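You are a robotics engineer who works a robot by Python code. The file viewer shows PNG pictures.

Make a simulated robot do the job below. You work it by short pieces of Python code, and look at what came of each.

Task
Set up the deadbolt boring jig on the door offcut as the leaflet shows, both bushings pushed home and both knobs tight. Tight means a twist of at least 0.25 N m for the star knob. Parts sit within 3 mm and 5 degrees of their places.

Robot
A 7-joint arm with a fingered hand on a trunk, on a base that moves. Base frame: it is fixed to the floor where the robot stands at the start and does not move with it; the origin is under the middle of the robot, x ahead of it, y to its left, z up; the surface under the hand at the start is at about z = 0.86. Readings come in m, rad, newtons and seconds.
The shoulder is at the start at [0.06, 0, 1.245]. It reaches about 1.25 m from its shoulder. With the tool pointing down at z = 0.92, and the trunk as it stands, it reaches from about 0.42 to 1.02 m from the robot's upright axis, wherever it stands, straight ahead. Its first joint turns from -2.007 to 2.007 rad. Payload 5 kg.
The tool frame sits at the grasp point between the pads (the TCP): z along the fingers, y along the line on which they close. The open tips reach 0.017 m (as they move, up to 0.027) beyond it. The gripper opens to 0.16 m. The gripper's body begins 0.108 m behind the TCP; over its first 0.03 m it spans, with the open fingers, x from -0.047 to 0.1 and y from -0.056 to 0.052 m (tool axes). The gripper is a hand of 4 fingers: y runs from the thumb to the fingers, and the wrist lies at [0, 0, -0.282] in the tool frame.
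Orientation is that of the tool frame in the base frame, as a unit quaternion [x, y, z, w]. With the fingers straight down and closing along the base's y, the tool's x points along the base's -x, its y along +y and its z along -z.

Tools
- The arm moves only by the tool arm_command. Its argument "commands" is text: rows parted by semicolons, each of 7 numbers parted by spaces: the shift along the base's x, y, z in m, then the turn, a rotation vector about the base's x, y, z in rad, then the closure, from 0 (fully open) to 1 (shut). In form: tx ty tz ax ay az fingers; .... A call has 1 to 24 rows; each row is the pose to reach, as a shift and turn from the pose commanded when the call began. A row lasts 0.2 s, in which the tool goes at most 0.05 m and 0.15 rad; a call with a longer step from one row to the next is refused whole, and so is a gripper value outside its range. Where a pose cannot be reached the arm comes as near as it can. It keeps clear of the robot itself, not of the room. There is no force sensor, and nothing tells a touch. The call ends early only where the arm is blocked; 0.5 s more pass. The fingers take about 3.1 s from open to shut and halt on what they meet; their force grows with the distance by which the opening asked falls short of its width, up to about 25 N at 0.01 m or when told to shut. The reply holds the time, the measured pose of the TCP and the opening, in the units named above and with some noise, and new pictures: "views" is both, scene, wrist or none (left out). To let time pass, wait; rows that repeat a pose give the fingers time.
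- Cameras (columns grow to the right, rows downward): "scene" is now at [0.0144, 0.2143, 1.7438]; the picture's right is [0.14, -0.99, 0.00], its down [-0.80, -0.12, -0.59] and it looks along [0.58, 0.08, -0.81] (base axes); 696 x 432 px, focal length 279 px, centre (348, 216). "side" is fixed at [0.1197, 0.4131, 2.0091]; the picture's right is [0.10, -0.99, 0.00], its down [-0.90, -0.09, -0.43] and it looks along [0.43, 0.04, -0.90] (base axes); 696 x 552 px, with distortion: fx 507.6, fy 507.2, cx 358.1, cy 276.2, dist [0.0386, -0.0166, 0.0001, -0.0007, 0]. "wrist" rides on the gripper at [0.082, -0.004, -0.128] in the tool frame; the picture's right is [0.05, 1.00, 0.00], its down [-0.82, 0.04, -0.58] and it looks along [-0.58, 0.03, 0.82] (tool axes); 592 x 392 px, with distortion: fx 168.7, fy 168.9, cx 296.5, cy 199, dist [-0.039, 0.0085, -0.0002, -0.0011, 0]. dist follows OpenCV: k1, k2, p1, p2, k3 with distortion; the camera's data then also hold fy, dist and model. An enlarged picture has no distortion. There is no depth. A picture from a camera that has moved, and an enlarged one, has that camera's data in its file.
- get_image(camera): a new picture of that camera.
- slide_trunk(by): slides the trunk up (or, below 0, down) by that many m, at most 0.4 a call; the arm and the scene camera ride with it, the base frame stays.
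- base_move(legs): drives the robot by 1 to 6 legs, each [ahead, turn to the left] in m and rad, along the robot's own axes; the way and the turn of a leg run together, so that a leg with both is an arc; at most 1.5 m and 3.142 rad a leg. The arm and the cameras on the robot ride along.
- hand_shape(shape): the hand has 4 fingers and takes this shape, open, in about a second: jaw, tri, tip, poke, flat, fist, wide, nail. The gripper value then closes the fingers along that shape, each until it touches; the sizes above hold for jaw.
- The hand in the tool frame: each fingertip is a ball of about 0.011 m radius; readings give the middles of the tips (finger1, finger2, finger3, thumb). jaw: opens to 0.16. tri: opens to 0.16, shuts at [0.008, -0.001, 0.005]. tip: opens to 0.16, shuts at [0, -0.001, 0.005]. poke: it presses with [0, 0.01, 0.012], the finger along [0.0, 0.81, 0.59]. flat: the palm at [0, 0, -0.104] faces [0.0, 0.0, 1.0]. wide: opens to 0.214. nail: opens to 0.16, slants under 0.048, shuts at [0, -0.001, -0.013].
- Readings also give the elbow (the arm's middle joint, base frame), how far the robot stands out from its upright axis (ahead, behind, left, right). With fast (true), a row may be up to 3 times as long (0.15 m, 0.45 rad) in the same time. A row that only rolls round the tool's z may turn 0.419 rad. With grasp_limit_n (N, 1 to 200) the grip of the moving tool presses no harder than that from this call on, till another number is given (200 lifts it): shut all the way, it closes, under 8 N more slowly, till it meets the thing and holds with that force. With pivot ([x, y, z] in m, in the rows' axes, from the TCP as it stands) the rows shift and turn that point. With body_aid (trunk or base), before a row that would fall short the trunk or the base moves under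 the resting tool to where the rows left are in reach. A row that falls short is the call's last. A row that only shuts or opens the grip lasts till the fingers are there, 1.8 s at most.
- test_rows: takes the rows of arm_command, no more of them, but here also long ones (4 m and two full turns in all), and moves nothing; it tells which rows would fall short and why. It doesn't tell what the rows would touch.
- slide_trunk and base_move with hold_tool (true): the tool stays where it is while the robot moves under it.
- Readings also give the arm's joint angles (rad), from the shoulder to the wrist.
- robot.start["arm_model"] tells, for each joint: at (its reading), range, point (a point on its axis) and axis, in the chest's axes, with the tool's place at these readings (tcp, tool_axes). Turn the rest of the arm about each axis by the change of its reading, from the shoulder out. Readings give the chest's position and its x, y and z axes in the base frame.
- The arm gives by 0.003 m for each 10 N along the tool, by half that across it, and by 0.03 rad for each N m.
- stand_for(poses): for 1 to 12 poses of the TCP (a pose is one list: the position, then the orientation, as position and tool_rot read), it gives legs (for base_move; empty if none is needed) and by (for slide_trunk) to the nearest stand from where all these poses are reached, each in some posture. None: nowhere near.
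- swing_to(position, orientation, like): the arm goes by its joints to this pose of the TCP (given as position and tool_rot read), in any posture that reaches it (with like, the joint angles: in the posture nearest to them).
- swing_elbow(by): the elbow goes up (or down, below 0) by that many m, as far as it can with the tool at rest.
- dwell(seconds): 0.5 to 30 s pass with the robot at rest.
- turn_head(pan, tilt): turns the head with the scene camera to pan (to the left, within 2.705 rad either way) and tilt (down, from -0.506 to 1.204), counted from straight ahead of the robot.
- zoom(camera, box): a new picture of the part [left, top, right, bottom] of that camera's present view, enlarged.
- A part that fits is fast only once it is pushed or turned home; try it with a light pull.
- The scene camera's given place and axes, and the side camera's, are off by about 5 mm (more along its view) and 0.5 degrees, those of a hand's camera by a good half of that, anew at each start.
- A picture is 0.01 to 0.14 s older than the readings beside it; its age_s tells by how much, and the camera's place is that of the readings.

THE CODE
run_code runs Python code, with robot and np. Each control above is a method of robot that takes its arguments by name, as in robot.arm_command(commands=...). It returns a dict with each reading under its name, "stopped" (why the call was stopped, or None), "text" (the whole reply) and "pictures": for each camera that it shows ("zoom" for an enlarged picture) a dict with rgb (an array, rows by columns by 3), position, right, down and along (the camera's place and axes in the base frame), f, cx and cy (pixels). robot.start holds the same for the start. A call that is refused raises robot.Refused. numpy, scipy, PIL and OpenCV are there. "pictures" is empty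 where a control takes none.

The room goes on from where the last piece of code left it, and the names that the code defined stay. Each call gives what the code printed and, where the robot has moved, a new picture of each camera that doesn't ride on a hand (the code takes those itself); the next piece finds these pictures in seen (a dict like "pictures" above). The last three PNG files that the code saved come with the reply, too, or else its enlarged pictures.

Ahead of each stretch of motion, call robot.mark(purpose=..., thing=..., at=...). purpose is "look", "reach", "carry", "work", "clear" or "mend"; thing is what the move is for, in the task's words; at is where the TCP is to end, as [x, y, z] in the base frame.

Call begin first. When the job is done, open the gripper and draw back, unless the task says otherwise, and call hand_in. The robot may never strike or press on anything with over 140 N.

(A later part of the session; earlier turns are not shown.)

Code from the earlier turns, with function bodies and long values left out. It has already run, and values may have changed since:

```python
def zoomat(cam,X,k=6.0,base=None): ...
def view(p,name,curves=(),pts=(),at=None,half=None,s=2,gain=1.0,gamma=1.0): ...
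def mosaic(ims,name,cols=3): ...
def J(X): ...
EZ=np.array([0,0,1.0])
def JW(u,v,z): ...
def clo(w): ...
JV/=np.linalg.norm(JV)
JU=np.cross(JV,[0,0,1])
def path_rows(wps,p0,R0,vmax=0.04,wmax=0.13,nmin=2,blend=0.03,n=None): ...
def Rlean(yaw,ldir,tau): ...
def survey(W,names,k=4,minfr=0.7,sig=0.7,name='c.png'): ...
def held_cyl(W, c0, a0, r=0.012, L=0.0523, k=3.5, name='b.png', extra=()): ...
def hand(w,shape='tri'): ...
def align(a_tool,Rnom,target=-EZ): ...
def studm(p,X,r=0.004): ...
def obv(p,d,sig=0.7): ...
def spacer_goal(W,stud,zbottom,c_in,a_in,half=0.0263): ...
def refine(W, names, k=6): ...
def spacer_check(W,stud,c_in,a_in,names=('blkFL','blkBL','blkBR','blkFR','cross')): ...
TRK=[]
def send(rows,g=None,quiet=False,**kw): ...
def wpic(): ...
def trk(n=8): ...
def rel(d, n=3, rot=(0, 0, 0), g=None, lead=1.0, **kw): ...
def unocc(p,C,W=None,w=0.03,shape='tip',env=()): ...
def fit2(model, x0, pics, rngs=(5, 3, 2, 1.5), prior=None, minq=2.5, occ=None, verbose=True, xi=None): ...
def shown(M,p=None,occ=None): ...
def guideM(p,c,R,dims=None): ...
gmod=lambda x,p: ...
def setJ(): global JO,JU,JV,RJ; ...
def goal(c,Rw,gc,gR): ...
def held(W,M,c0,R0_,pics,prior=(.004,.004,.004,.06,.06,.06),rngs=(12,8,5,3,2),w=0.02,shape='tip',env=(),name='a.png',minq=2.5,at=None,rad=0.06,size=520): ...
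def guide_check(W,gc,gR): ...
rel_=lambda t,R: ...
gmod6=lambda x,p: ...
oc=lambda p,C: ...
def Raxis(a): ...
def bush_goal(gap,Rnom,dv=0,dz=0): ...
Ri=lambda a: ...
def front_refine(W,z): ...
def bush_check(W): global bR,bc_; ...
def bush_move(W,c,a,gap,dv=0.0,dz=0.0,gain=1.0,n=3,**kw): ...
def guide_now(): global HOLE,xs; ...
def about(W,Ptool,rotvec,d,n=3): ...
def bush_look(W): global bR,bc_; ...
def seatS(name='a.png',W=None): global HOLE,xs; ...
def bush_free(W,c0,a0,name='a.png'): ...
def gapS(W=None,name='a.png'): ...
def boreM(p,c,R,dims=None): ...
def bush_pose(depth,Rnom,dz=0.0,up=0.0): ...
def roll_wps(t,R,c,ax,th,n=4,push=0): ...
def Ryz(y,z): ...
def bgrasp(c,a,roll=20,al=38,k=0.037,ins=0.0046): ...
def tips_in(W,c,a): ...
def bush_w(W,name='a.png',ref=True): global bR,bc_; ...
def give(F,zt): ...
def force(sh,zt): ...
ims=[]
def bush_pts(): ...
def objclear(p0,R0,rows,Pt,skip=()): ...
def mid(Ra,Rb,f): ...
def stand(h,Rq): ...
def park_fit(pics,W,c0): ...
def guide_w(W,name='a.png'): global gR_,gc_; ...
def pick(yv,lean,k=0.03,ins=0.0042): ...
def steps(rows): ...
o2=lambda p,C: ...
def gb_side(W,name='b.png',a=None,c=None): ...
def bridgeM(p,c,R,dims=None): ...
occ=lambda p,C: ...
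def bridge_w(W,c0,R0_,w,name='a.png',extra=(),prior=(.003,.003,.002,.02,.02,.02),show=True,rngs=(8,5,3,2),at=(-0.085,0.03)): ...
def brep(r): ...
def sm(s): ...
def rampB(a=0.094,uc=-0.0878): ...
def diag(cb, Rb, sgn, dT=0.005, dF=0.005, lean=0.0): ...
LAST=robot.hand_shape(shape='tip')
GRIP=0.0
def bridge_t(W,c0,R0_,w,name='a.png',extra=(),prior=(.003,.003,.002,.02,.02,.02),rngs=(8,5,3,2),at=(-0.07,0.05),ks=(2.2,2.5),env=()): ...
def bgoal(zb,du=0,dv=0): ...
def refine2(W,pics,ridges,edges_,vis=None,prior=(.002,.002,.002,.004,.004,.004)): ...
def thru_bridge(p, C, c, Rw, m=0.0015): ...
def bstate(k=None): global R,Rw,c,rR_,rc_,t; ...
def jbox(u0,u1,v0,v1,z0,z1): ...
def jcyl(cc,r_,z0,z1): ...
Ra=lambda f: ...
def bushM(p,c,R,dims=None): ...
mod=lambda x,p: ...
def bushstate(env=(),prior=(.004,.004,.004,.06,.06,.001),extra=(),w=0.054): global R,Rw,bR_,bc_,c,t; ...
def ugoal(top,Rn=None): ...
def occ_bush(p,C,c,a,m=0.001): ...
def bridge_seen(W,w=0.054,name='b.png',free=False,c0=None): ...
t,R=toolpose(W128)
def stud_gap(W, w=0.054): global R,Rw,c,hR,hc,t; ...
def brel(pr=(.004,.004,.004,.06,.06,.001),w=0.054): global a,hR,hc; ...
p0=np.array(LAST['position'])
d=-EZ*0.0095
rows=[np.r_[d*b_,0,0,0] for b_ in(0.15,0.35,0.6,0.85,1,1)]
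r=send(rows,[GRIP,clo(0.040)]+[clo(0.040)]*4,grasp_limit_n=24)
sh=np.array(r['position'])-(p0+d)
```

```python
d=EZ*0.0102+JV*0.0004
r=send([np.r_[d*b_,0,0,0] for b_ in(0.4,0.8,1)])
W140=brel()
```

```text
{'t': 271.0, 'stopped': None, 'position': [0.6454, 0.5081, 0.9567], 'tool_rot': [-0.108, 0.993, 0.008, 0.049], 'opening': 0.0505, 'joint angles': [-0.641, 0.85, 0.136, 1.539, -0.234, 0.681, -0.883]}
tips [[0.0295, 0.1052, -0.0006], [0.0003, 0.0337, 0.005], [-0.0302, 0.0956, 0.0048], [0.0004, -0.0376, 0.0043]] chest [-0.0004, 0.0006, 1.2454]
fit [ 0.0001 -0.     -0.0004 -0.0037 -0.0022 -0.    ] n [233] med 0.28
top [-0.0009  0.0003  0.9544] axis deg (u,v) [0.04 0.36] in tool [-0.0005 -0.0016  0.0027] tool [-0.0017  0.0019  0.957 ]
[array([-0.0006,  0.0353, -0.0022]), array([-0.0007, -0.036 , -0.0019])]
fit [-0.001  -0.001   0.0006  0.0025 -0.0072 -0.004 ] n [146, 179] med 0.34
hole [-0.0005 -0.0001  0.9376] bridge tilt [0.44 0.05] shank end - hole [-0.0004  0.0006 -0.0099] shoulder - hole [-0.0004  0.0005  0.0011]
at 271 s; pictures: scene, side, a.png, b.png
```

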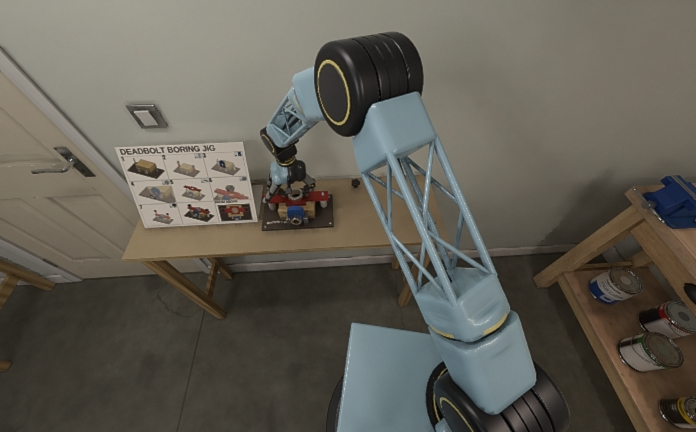

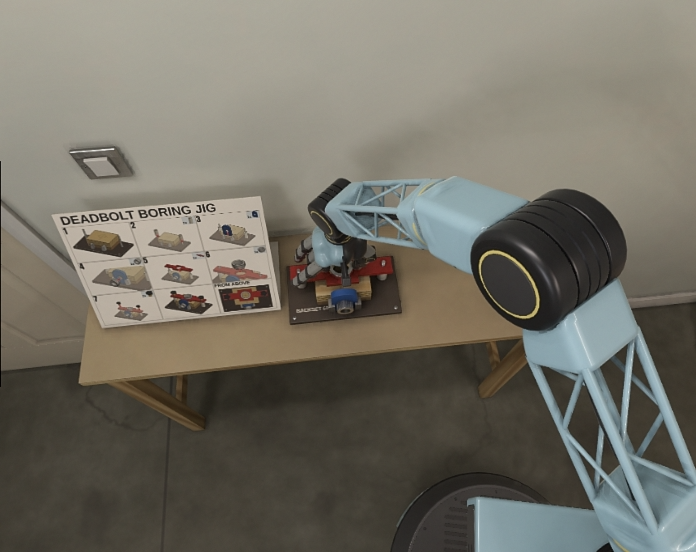

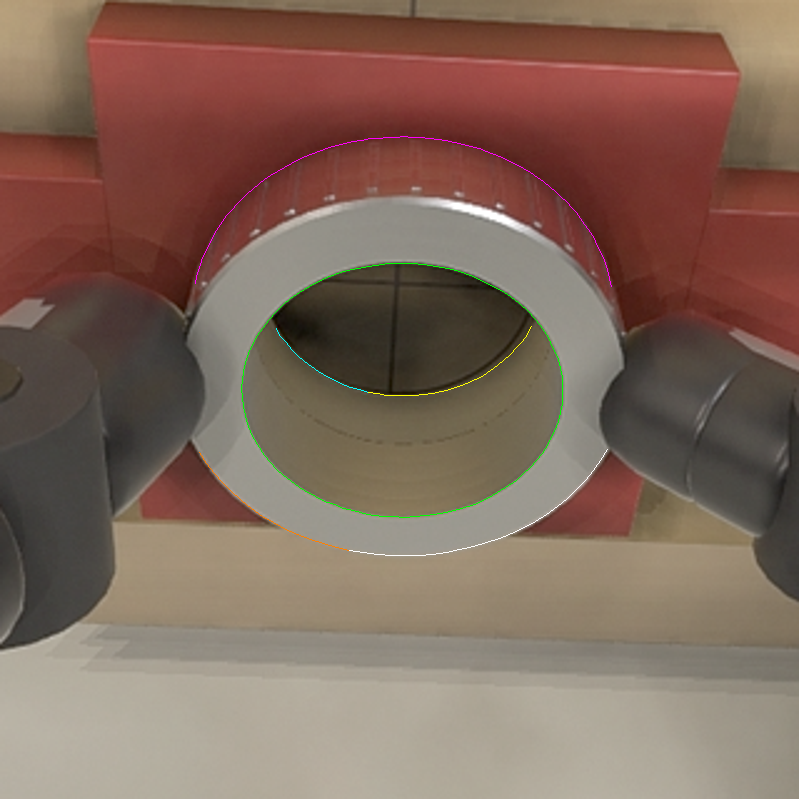

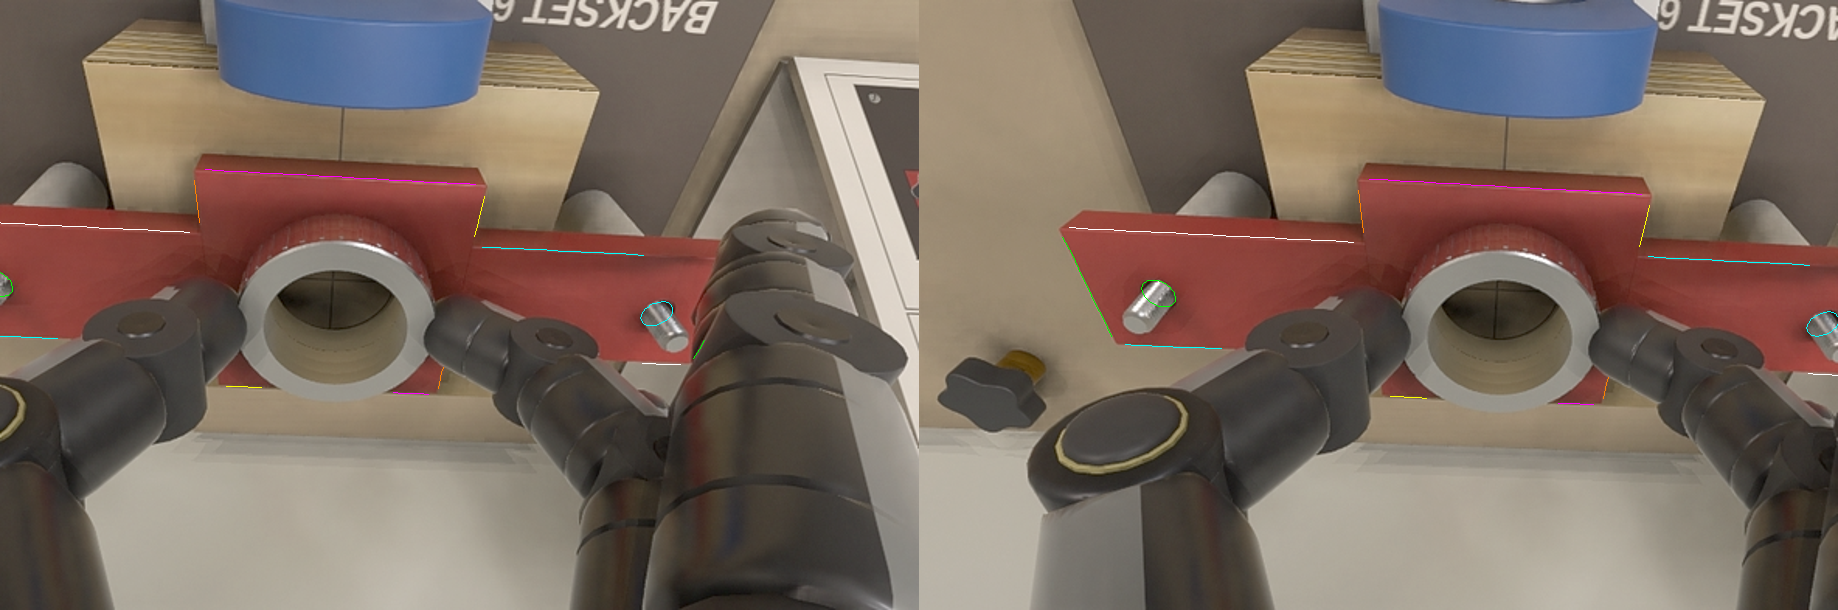

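```python
for p_,cp,cR_,pos in TRK:
    if p_['stop']>=96: print(p_['stop'],np.round(J(pos),4),'reading-cmd',np.round((pos-cp)*1000-(TRK[96][3]-TRK[96][1])*1000,1))
p_=robot.start['pictures']; print(p_.keys())
ims=[view(p_[k],None,at=JW(-0.02,-0.3,0.87),half=(130,90) if k=='side' else (90,60),s=7 if k=='side' else 10) for k in p_ if k!='wrist']; mosaic(ims,'a.png',1)
```

```text
96 [ 0.0204 -0.3826  0.9538] reading-cmd [ 2.1 -0.8 -2. ]
97 [ 0.0208 -0.3823  0.8914] reading-cmd [ 0.8 -0.2 -2.8]
98 [ 0.0211 -0.3837  0.8791] reading-cmd [ 1.2 -1.5 -0.4]
99 [ 0.0215 -0.3839  0.8792] reading-cmd [ 1.6 -1.6 -0.3]
100 [ 0.0228 -0.3851  0.8789] reading-cmd [ 3.2 -2.5 -0.6]
101 [ 0.0211 -0.3818  0.8906] reading-cmd [ 0.8  0.3 -2.9]
102 [-0.0862 -0.3796  0.8904] reading-cmd [ 1.3 -1.4 -2.7]
103 [-0.0875 -0.3788  0.8792] reading-cmd [-0.2 -0.4 -2.1]
104 [-0.2245 -0.3821  0.8812] reading-cmd [ 0.4 -3.6 -0.1]
105 [-0.2243 -0.3812  0.8819] reading-cmd [ 0.4 -2.6  0.6]
106 [-0.2442 -0.3855  0.8727] reading-cmd [-0.  -1.8 -0.5]
107 [-0.244  -0.3852  0.8726] reading-cmd [-0.1 -0.4  0.4]
108 [-0.233  -0.3863  0.8974] reading-cmd [ 3.  -0.5  0.2]
109 [-0.0906 -0.1518  0.9002] reading-cmd [0. 0. 0.]
110 [-0.0872 -0.1511  0.8873] reading-cmd [ 0.9 -1.3  1.4]
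111 [-0.0891 -0.2316  0.905 ] reading-cmd [ 0.1  0.4 -2. ]
112 [-0.088  -0.2307  0.8814] reading-cmd [ 0.3 -0.5  0.1]
113 [-0.0881 -0.2311  0.8805] reading-cmd [ 0.3 -0.9 -0.8]
114 [-0.0874 -0.2297  0.8956] reading-cmd [ 0.7  0.6 -1.7]
115 [ 0.0032 -0.0013  0.972 ] reading-cmd [ 1.6 -0.4 -2.4]
116 [0.0024 0.0006 0.9598] reading-cmd [ 0.6 -0.  -1.5]
117 [ 0.0032 -0.0003  0.9466] reading-cmd [ 0.6 -0.4  1.1]
118 [0.0035 0.     0.9463] reading-cmd [ 0.8 -0.  -0.2]
119 [ 0.0729 -0.4876  0.8911] reading-cmd [-0.8  1.3  0.4]
120 [ 0.0742 -0.4918  0.885 ] reading-cmd [ 0.5  0.5 -1.1]
121 [0.0028 0.003  0.971 ] reading-cmd [2.4 1.4 1. ]
122 [0.0006 0.0026 0.9578] reading-cmd [2.1 0.5 2.3]
123 [-0.0032  0.002   0.9578] reading-cmd [ 0.4 -0.5  0.3]
124 [-0.0013  0.0027  0.9575] reading-cmd [ 1.   0.4 -0.1]
125 [-0.0023  0.0029  0.9748] reading-cmd [ 0.5  0.1 -1.1]
126 [-0.0023  0.0029  0.9748] reading-cmd [ 0.5  0.1 -1.1]
127 [-0.001   0.0044  0.9696] reading-cmd [ 1.7  0.7 10.2]
128 [-0.0011  0.0039  0.9575] reading-cmd [0.8 0.6 0.5]
129 [-0.0011  0.0039  0.9575] reading-cmd [0.8 0.6 0.5]
130 [-0.002   0.0029  0.9548] reading-cmd [ 0.2 -0.6 -0.4]
131 [-0.0021  0.0038  0.9571] reading-cmd [-0.1  0.3 -2.6]
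132 [-0.0006  0.002   0.9638] reading-cmd [ 1.5 -0.5 -2.4]
133 [-0.0011  0.0031  0.9702] reading-cmd [0.8 0.4 0. ]
134 [-0.0017  0.0022  0.9635] reading-cmd [ 0.3  0.1 -0.2]
135 [-0.0017  0.0028  0.9554] reading-cmd [0.2 0.5 4.2]
136 [-0.0006  0.0024  0.9572] reading-cmd [ 1.9 -0.1 -3.5]
137 [-0.003   0.0043  0.9695] reading-cmd [-0.8  1.3 -0.7]
138 [-0.0006  0.0024  0.9573] reading-cmd [ 1.5  0.3 -0.9]
139 [-0.0029  0.002   0.9559] reading-cmd [ 0.4 -1.1 -2. ]
140 [-0.0025  0.0029  0.9552] reading-cmd [ 0.6 -0.2  6.8]
141 [-0.0022  0.0029  0.9567] reading-cmd [ 1.  -0.5 -1.9]
dict_keys(['scene', 'wrist', 'side'])
Traceback (most recent call last):
  File "code224", line 4, in <module>
    ims=[view(p_[k],None,at=JW(-0.02,-0.3,0.87),half=(130,90) if k=='side' else (90,60),s=7 if k=='side' else 10) for k in p_ if k!='wrist']; mosaic(ims,'a.png',1)
         ~~~~^^^^^^^^^^^^^^^^^^^^^^^^^^^^^^^^^^^^^^^^^^^^^^^^^^^^^^^^^^^^^^^^^^^^^^^^^^^^^^^^^^^^^^^^^^^^^^^^^^^^
  File "code8", line 19, in view
    c=proj(p,at) if len(at)==3 else np.array(at);
      ~~~~^^^^^^
  File "code7", line 22, in proj
    o,R=campose(p,cor); Y=(np.atleast_2d(X)-o)@R
        ~~~~~~~^^^^^^^
  File "code18", line 26, in campose
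    cor=cor or COR; c=cor[p['cam']]; R=Rgiven(p)
                          ~^^^^^^^
KeyError: 'cam'
at 271 s; pictures: none, as the robot has not moved
```

```python
p0_=dict(robot.start['pictures']['side']); p0_['cam']='side'
view(p0_,'a.png',at=JW(-0.02,-0.3,0.87),half=(130,80),s=6)
zl=zoomat('side',JW(0.0,0.225,0.97),6); view(zl,'b.png',s=2.2,gamma=1)
zl2=zoomat('side',JW(-0.025,0.34,0.925),6); view(zl2,'c.png',s=2.2,gamma=1)
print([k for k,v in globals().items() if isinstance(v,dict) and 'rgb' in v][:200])
```

```text
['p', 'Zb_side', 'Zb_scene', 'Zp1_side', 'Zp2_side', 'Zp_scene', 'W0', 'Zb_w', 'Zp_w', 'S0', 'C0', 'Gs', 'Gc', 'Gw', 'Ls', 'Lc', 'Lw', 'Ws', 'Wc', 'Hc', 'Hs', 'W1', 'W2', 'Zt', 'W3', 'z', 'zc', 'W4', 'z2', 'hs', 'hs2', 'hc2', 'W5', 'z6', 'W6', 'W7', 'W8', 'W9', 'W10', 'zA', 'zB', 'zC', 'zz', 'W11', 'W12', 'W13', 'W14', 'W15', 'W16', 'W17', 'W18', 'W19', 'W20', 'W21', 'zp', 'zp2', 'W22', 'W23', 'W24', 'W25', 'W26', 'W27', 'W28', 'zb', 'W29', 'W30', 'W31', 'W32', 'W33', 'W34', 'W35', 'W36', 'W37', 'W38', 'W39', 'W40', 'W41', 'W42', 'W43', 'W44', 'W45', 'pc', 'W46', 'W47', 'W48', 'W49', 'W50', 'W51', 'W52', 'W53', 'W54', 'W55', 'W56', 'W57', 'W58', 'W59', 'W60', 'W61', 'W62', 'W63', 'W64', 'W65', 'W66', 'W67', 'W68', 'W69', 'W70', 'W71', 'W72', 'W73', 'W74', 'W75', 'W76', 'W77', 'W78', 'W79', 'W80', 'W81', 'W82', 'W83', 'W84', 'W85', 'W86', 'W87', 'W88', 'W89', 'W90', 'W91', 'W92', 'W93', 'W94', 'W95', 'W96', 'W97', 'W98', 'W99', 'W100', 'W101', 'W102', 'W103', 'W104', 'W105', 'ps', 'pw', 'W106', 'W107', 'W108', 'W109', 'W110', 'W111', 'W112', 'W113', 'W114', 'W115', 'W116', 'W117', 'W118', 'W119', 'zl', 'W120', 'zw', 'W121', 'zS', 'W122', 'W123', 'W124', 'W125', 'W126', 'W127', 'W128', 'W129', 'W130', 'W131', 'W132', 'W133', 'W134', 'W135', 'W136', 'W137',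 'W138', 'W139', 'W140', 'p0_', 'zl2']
at 271 s; pictures: a.png, b.png, c.png
```

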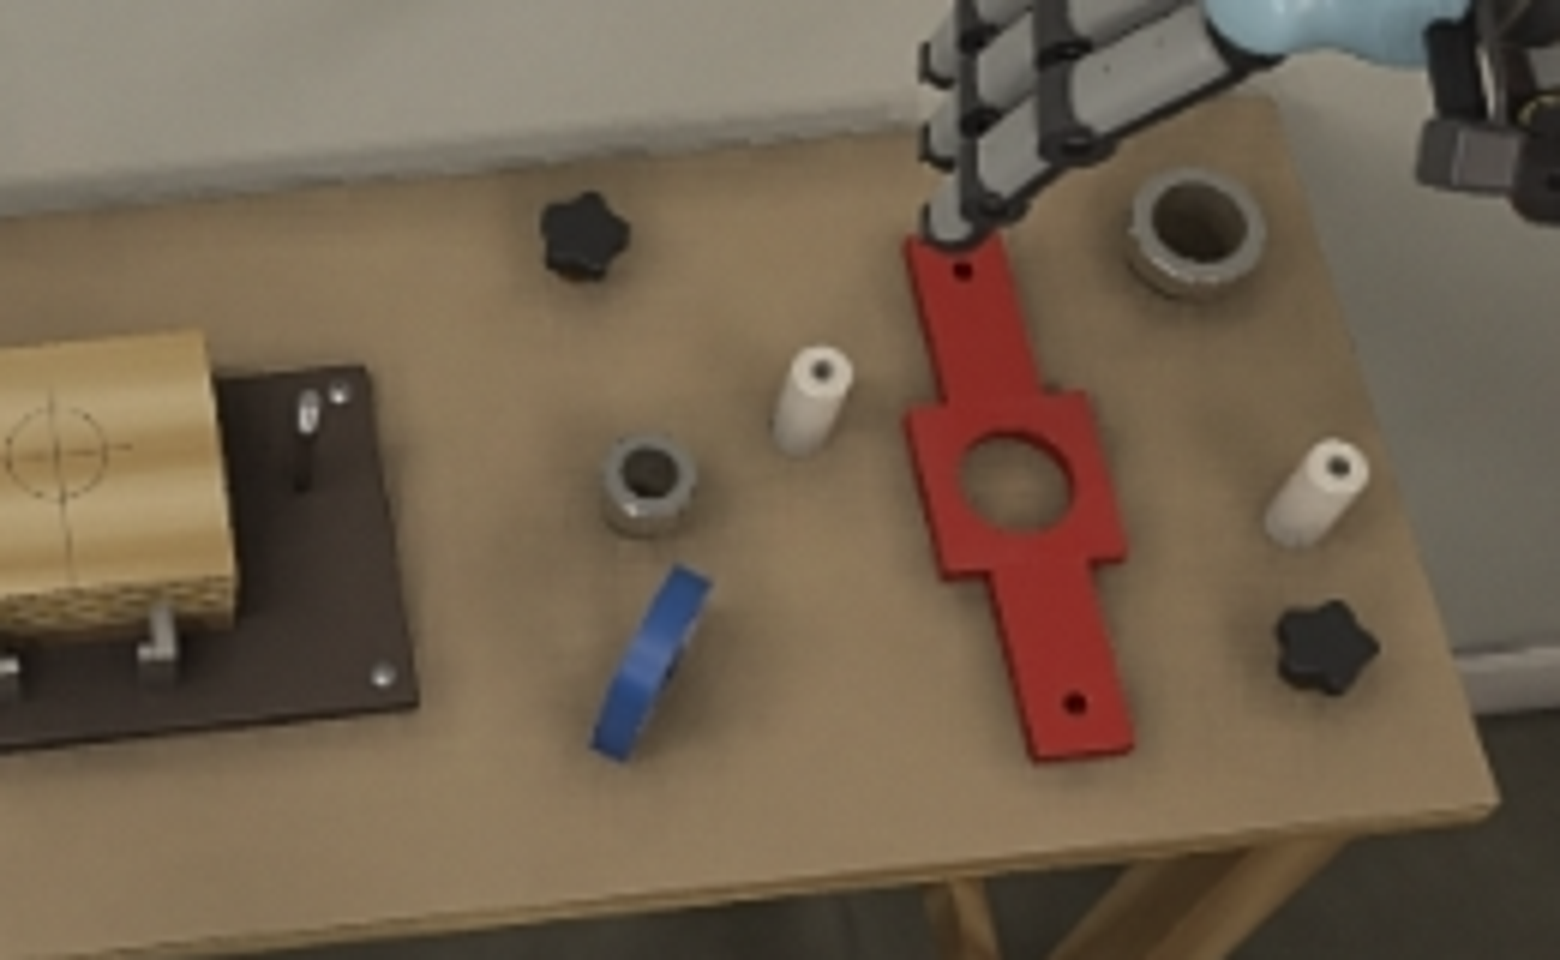

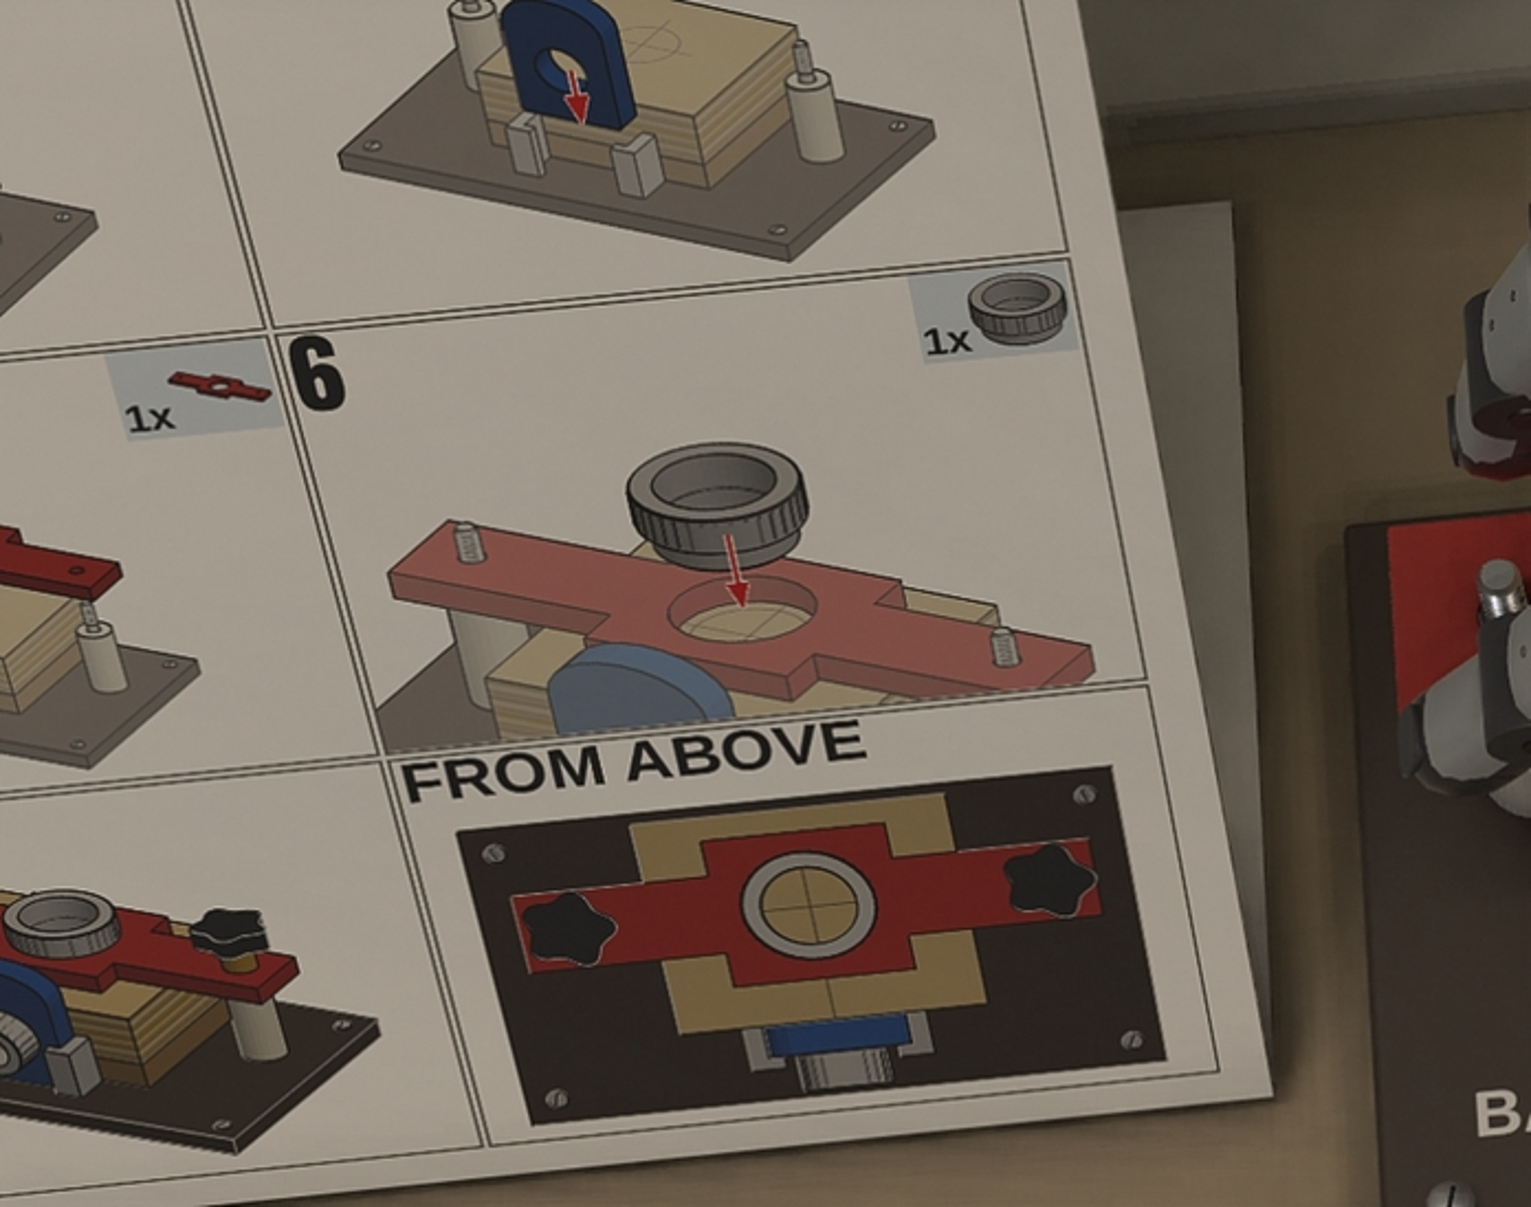

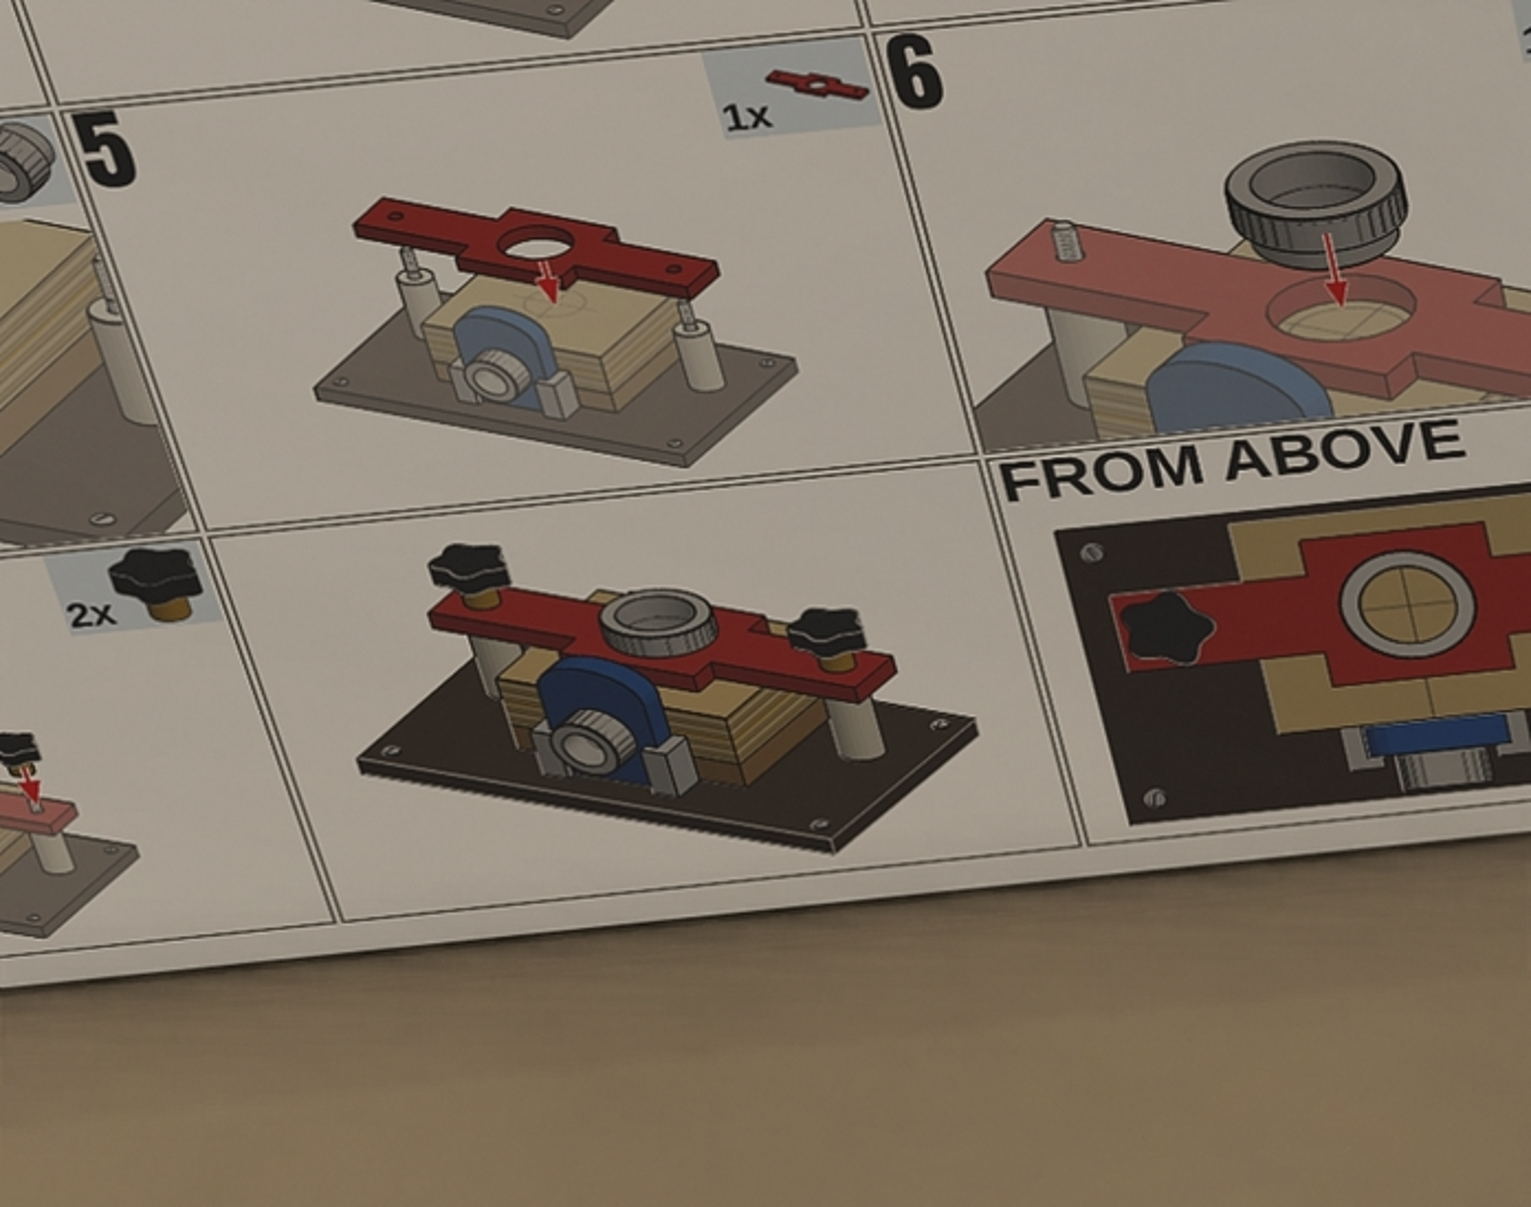

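```python
robot.mark(purpose='mend',thing='large bushing',at=[float(x) for x in t-EZ*0.001])
zs_=[0.004,0.012,0.021,0.026,0.023,0.016,0.010,0.005,0.001,-0.002]
lat=JU*0.0002-JV*0.0003
r=send([np.r_[EZ*z_+lat*min(1,i/3),0,0,0] for i,z_ in enumerate(zs_)])
W141=brel()
```

```text
{'t': 273.4, 'stopped': None, 'position': [0.6458, 0.5084, 0.9561], 'tool_rot': [-0.108, 0.993, 0.006, 0.05], 'opening': 0.0505, 'joint angles': [-0.639, 0.853, 0.138, 1.536, -0.237, 0.681, -0.881]}
tips [[0.0295, 0.1052, -0.0006], [0.0003, 0.0337, 0.005], [-0.0302, 0.0956, 0.0048], [0.0004, -0.0376, 0.0043]] chest [-0.0006, 0.0005, 1.2455]
fit [-0.0002 -0.0001  0.0002 -0.0012  0.0019  0.    ] n [212] med 0.28
top [0.0005 0.0006 0.9528] axis deg (u,v) [-0.06  0.12] in tool [-0.0003 -0.0016  0.0025] tool [-0.0001  0.0022  0.9552]
[array([-0.0004,  0.0353, -0.0025]), array([-0.0005, -0.036 , -0.002 ])]
fit [-0.0008 -0.0003 -0.0003 -0.0009 -0.0067 -0.0024] n [150, 165] med 0.29
hole [-0.0001  0.0006  0.9367] bridge tilt [ 0.36 -0.13] shank end - hole [ 0.0006  0.0001 -0.0106] shoulder - hole [0.0006 0.     0.0004]
at 273 s; pictures: scene, side, a.png, b.png
```

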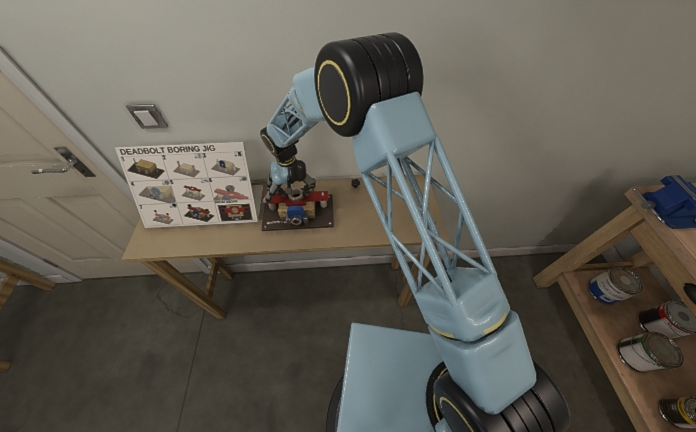

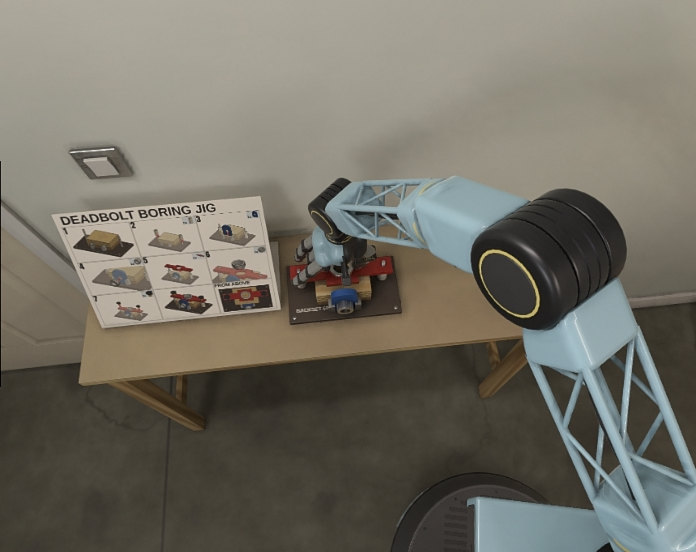

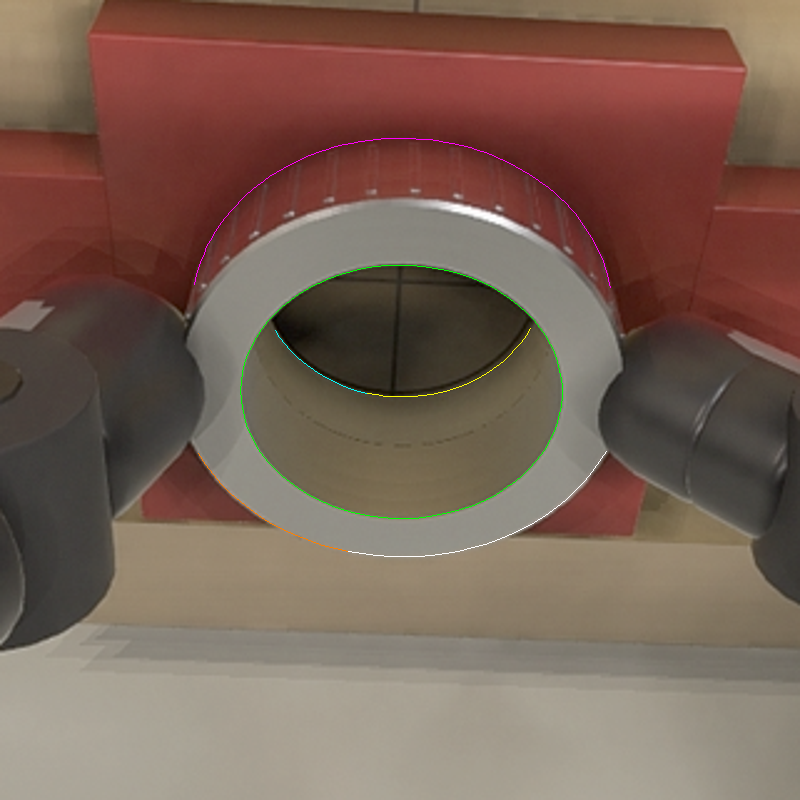

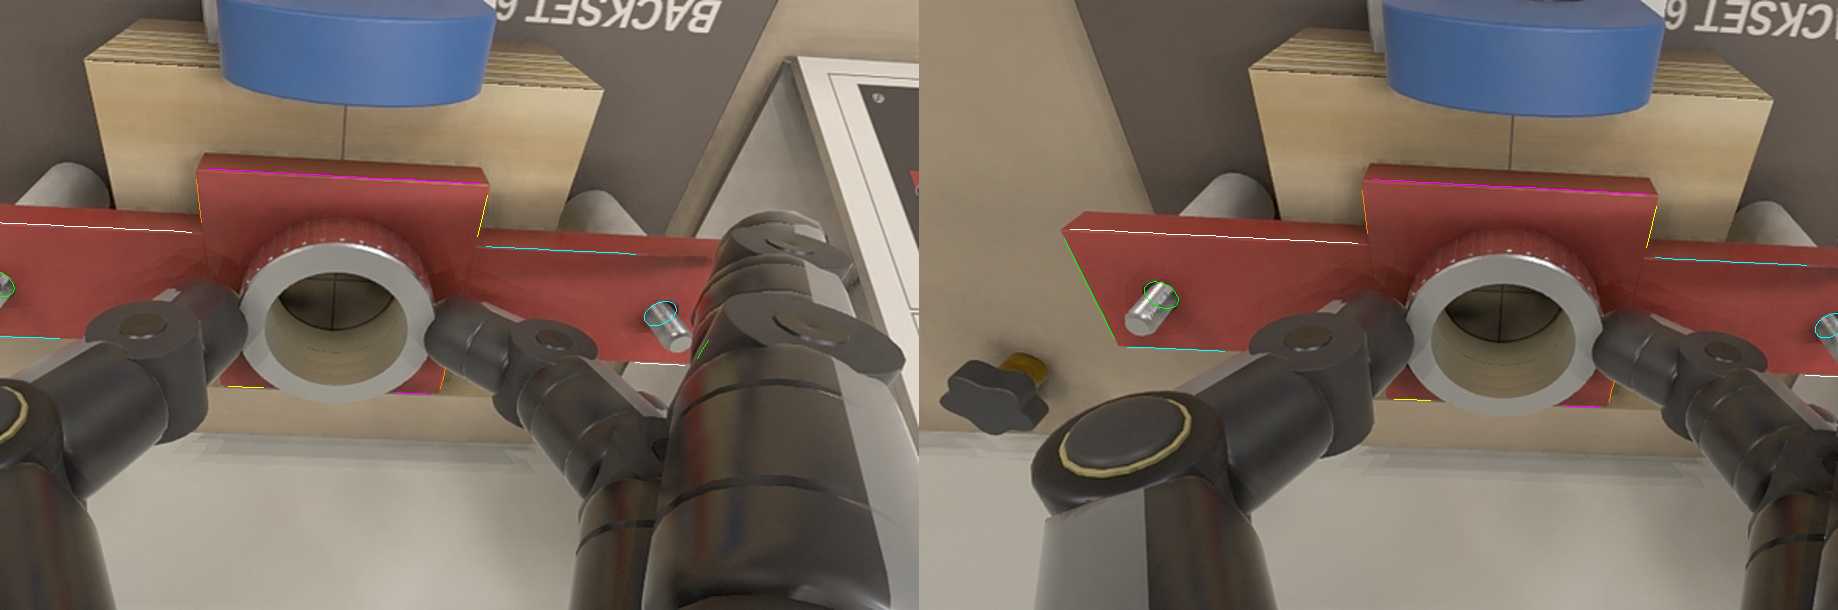

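```python
d=-JU*0.0003+JV*0.0002-EZ*0.0018
r=send([np.r_[d*[1,1,0.3],0,0,0],np.r_[d,0,0,0],np.r_[d,0,0,0]],[GRIP,GRIP,clo(0.062)])
W142=brel(w=0.062)
```

```text
{'t': 275.3, 'stopped': None, 'position': [0.6462, 0.5082, 0.9547], 'tool_rot': [-0.108, 0.993, 0.005, 0.05], 'opening': 0.0635, 'joint angles': [-0.641, 0.855, 0.136, 1.536, -0.237, 0.681, -0.88]}
tips [[0.0295, 0.1052, -0.0006], [-0.0004, 0.0396, 0.0053], [-0.0302, 0.0956, 0.0048], [0.0001, -0.045, 0.0039]] chest [-0.0007, 0.0004, 1.2455]
fit [ 0.0005  0.0004  0.0002 -0.0018 -0.0014 -0.    ] n [206] med 0.17
top [-0.0019  0.0014  0.9523] axis deg (u,v) [-0.01  0.04] in tool [-0.0009 -0.0013  0.0023] tool [-0.0031  0.0027  0.9545]
[array([-0.0003,  0.0409, -0.0029]), array([-0.0008, -0.0437, -0.0018])]
fit [-0.0029 -0.001  -0.0001  0.0019 -0.0069 -0.0032] n [142, 169] med 0.31
hole [-0.0023  0.0004  0.9369] bridge tilt [0.41 0.02] shank end - hole [ 0.0004  0.0011 -0.0113] shoulder - hole [ 0.0004  0.0011 -0.0003]
at 275 s; pictures: scene, side, a.png, b.png
```

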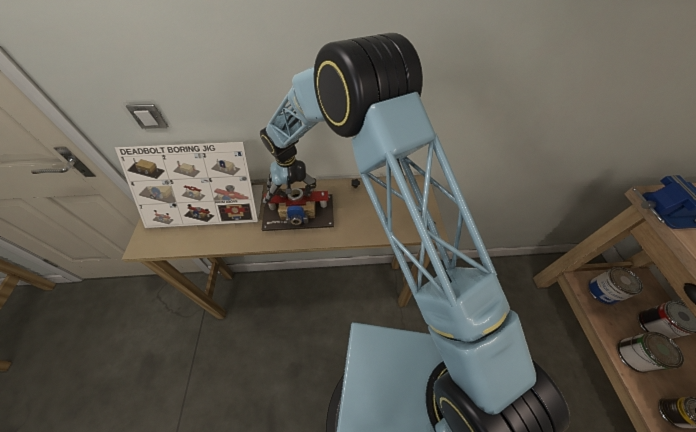

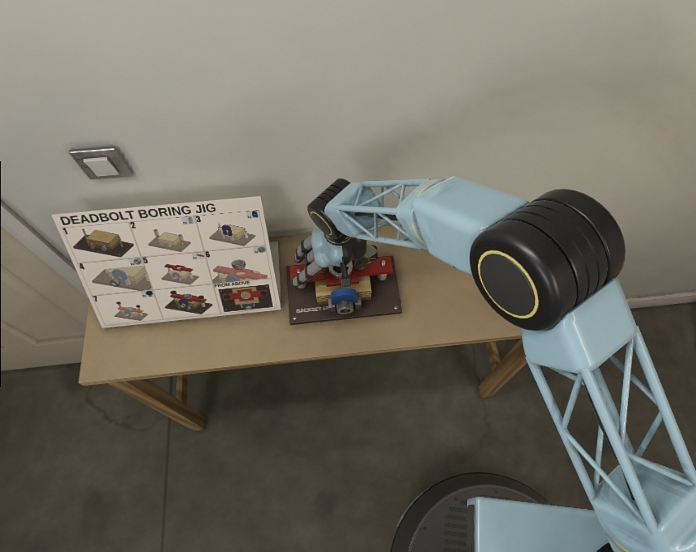

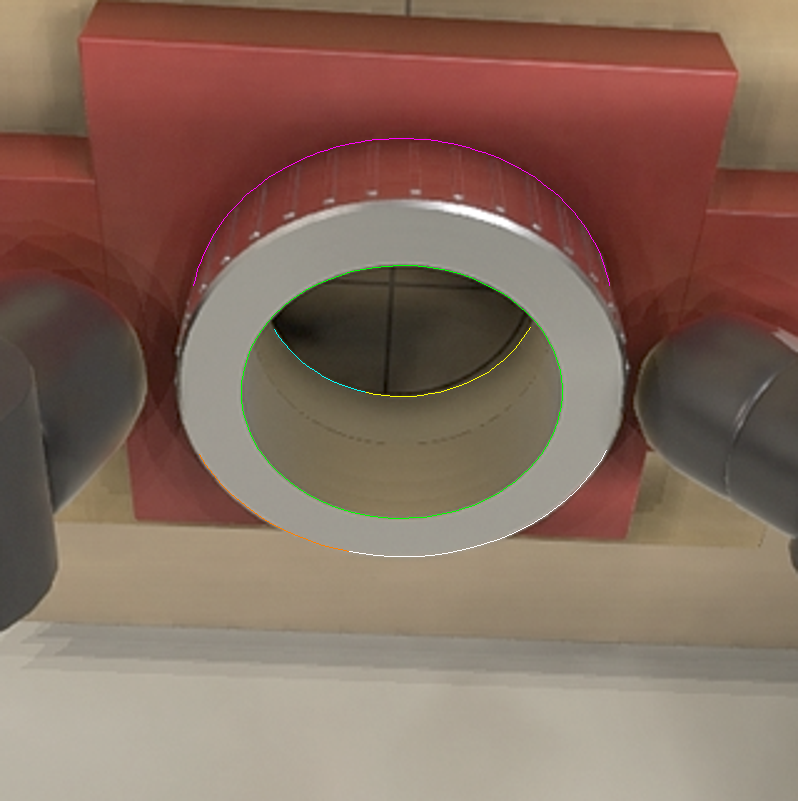

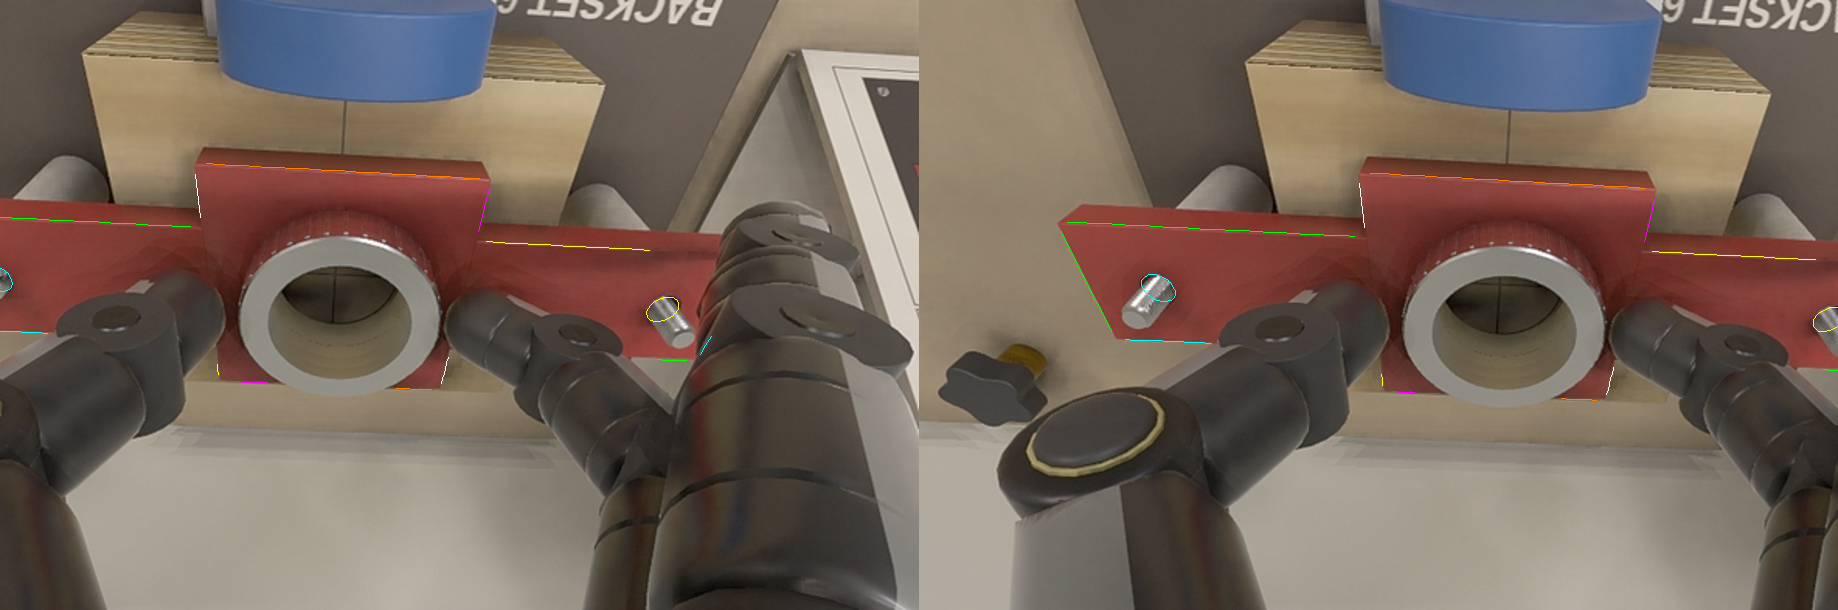

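```python
d=-JV*0.0021
r=send([np.r_[d*0.6,0,0,0],np.r_[d,0,0,0]])
W143=brel(w=0.062)
```

```text
{'t': 276.2, 'stopped': None, 'position': [0.6457, 0.5061, 0.9557], 'tool_rot': [-0.107, 0.993, 0.006, 0.05], 'opening': 0.06, 'joint angles': [-0.641, 0.852, 0.134, 1.541, -0.241, 0.679, -0.88]}
tips [[0.0295, 0.1052, -0.0006], [-0.0003, 0.0392, 0.0047], [-0.0302, 0.0956, 0.0048], [-0.0001, -0.0429, 0.0042]] chest [-0.0008, 0.0003, 1.2455]
fit [-0.0001  0.0023 -0.0007  0.0021  0.0021 -0.    ] n [204] med 0.15
top [-0.0008  0.0012  0.9528] axis deg (u,v) [ 0.   -0.01] in tool [-0.0012  0.001   0.0031] tool [-0.0024  0.0002  0.9558]
[array([-0.0009,  0.0382, -0.0017]), array([-0.0009, -0.0439, -0.0012])]
fit [-0.0017 -0.0009  0.0003  0.0006 -0.0066 -0.0015] n [147, 172] med 0.33
hole [-0.0012  0.0002  0.9373] bridge tilt [ 0.38 -0.04] shank end - hole [ 0.0004  0.001  -0.0112] shoulder - hole [ 0.0004  0.001  -0.0002]
at 276 s; pictures: scene, side, a.png, b.png
```

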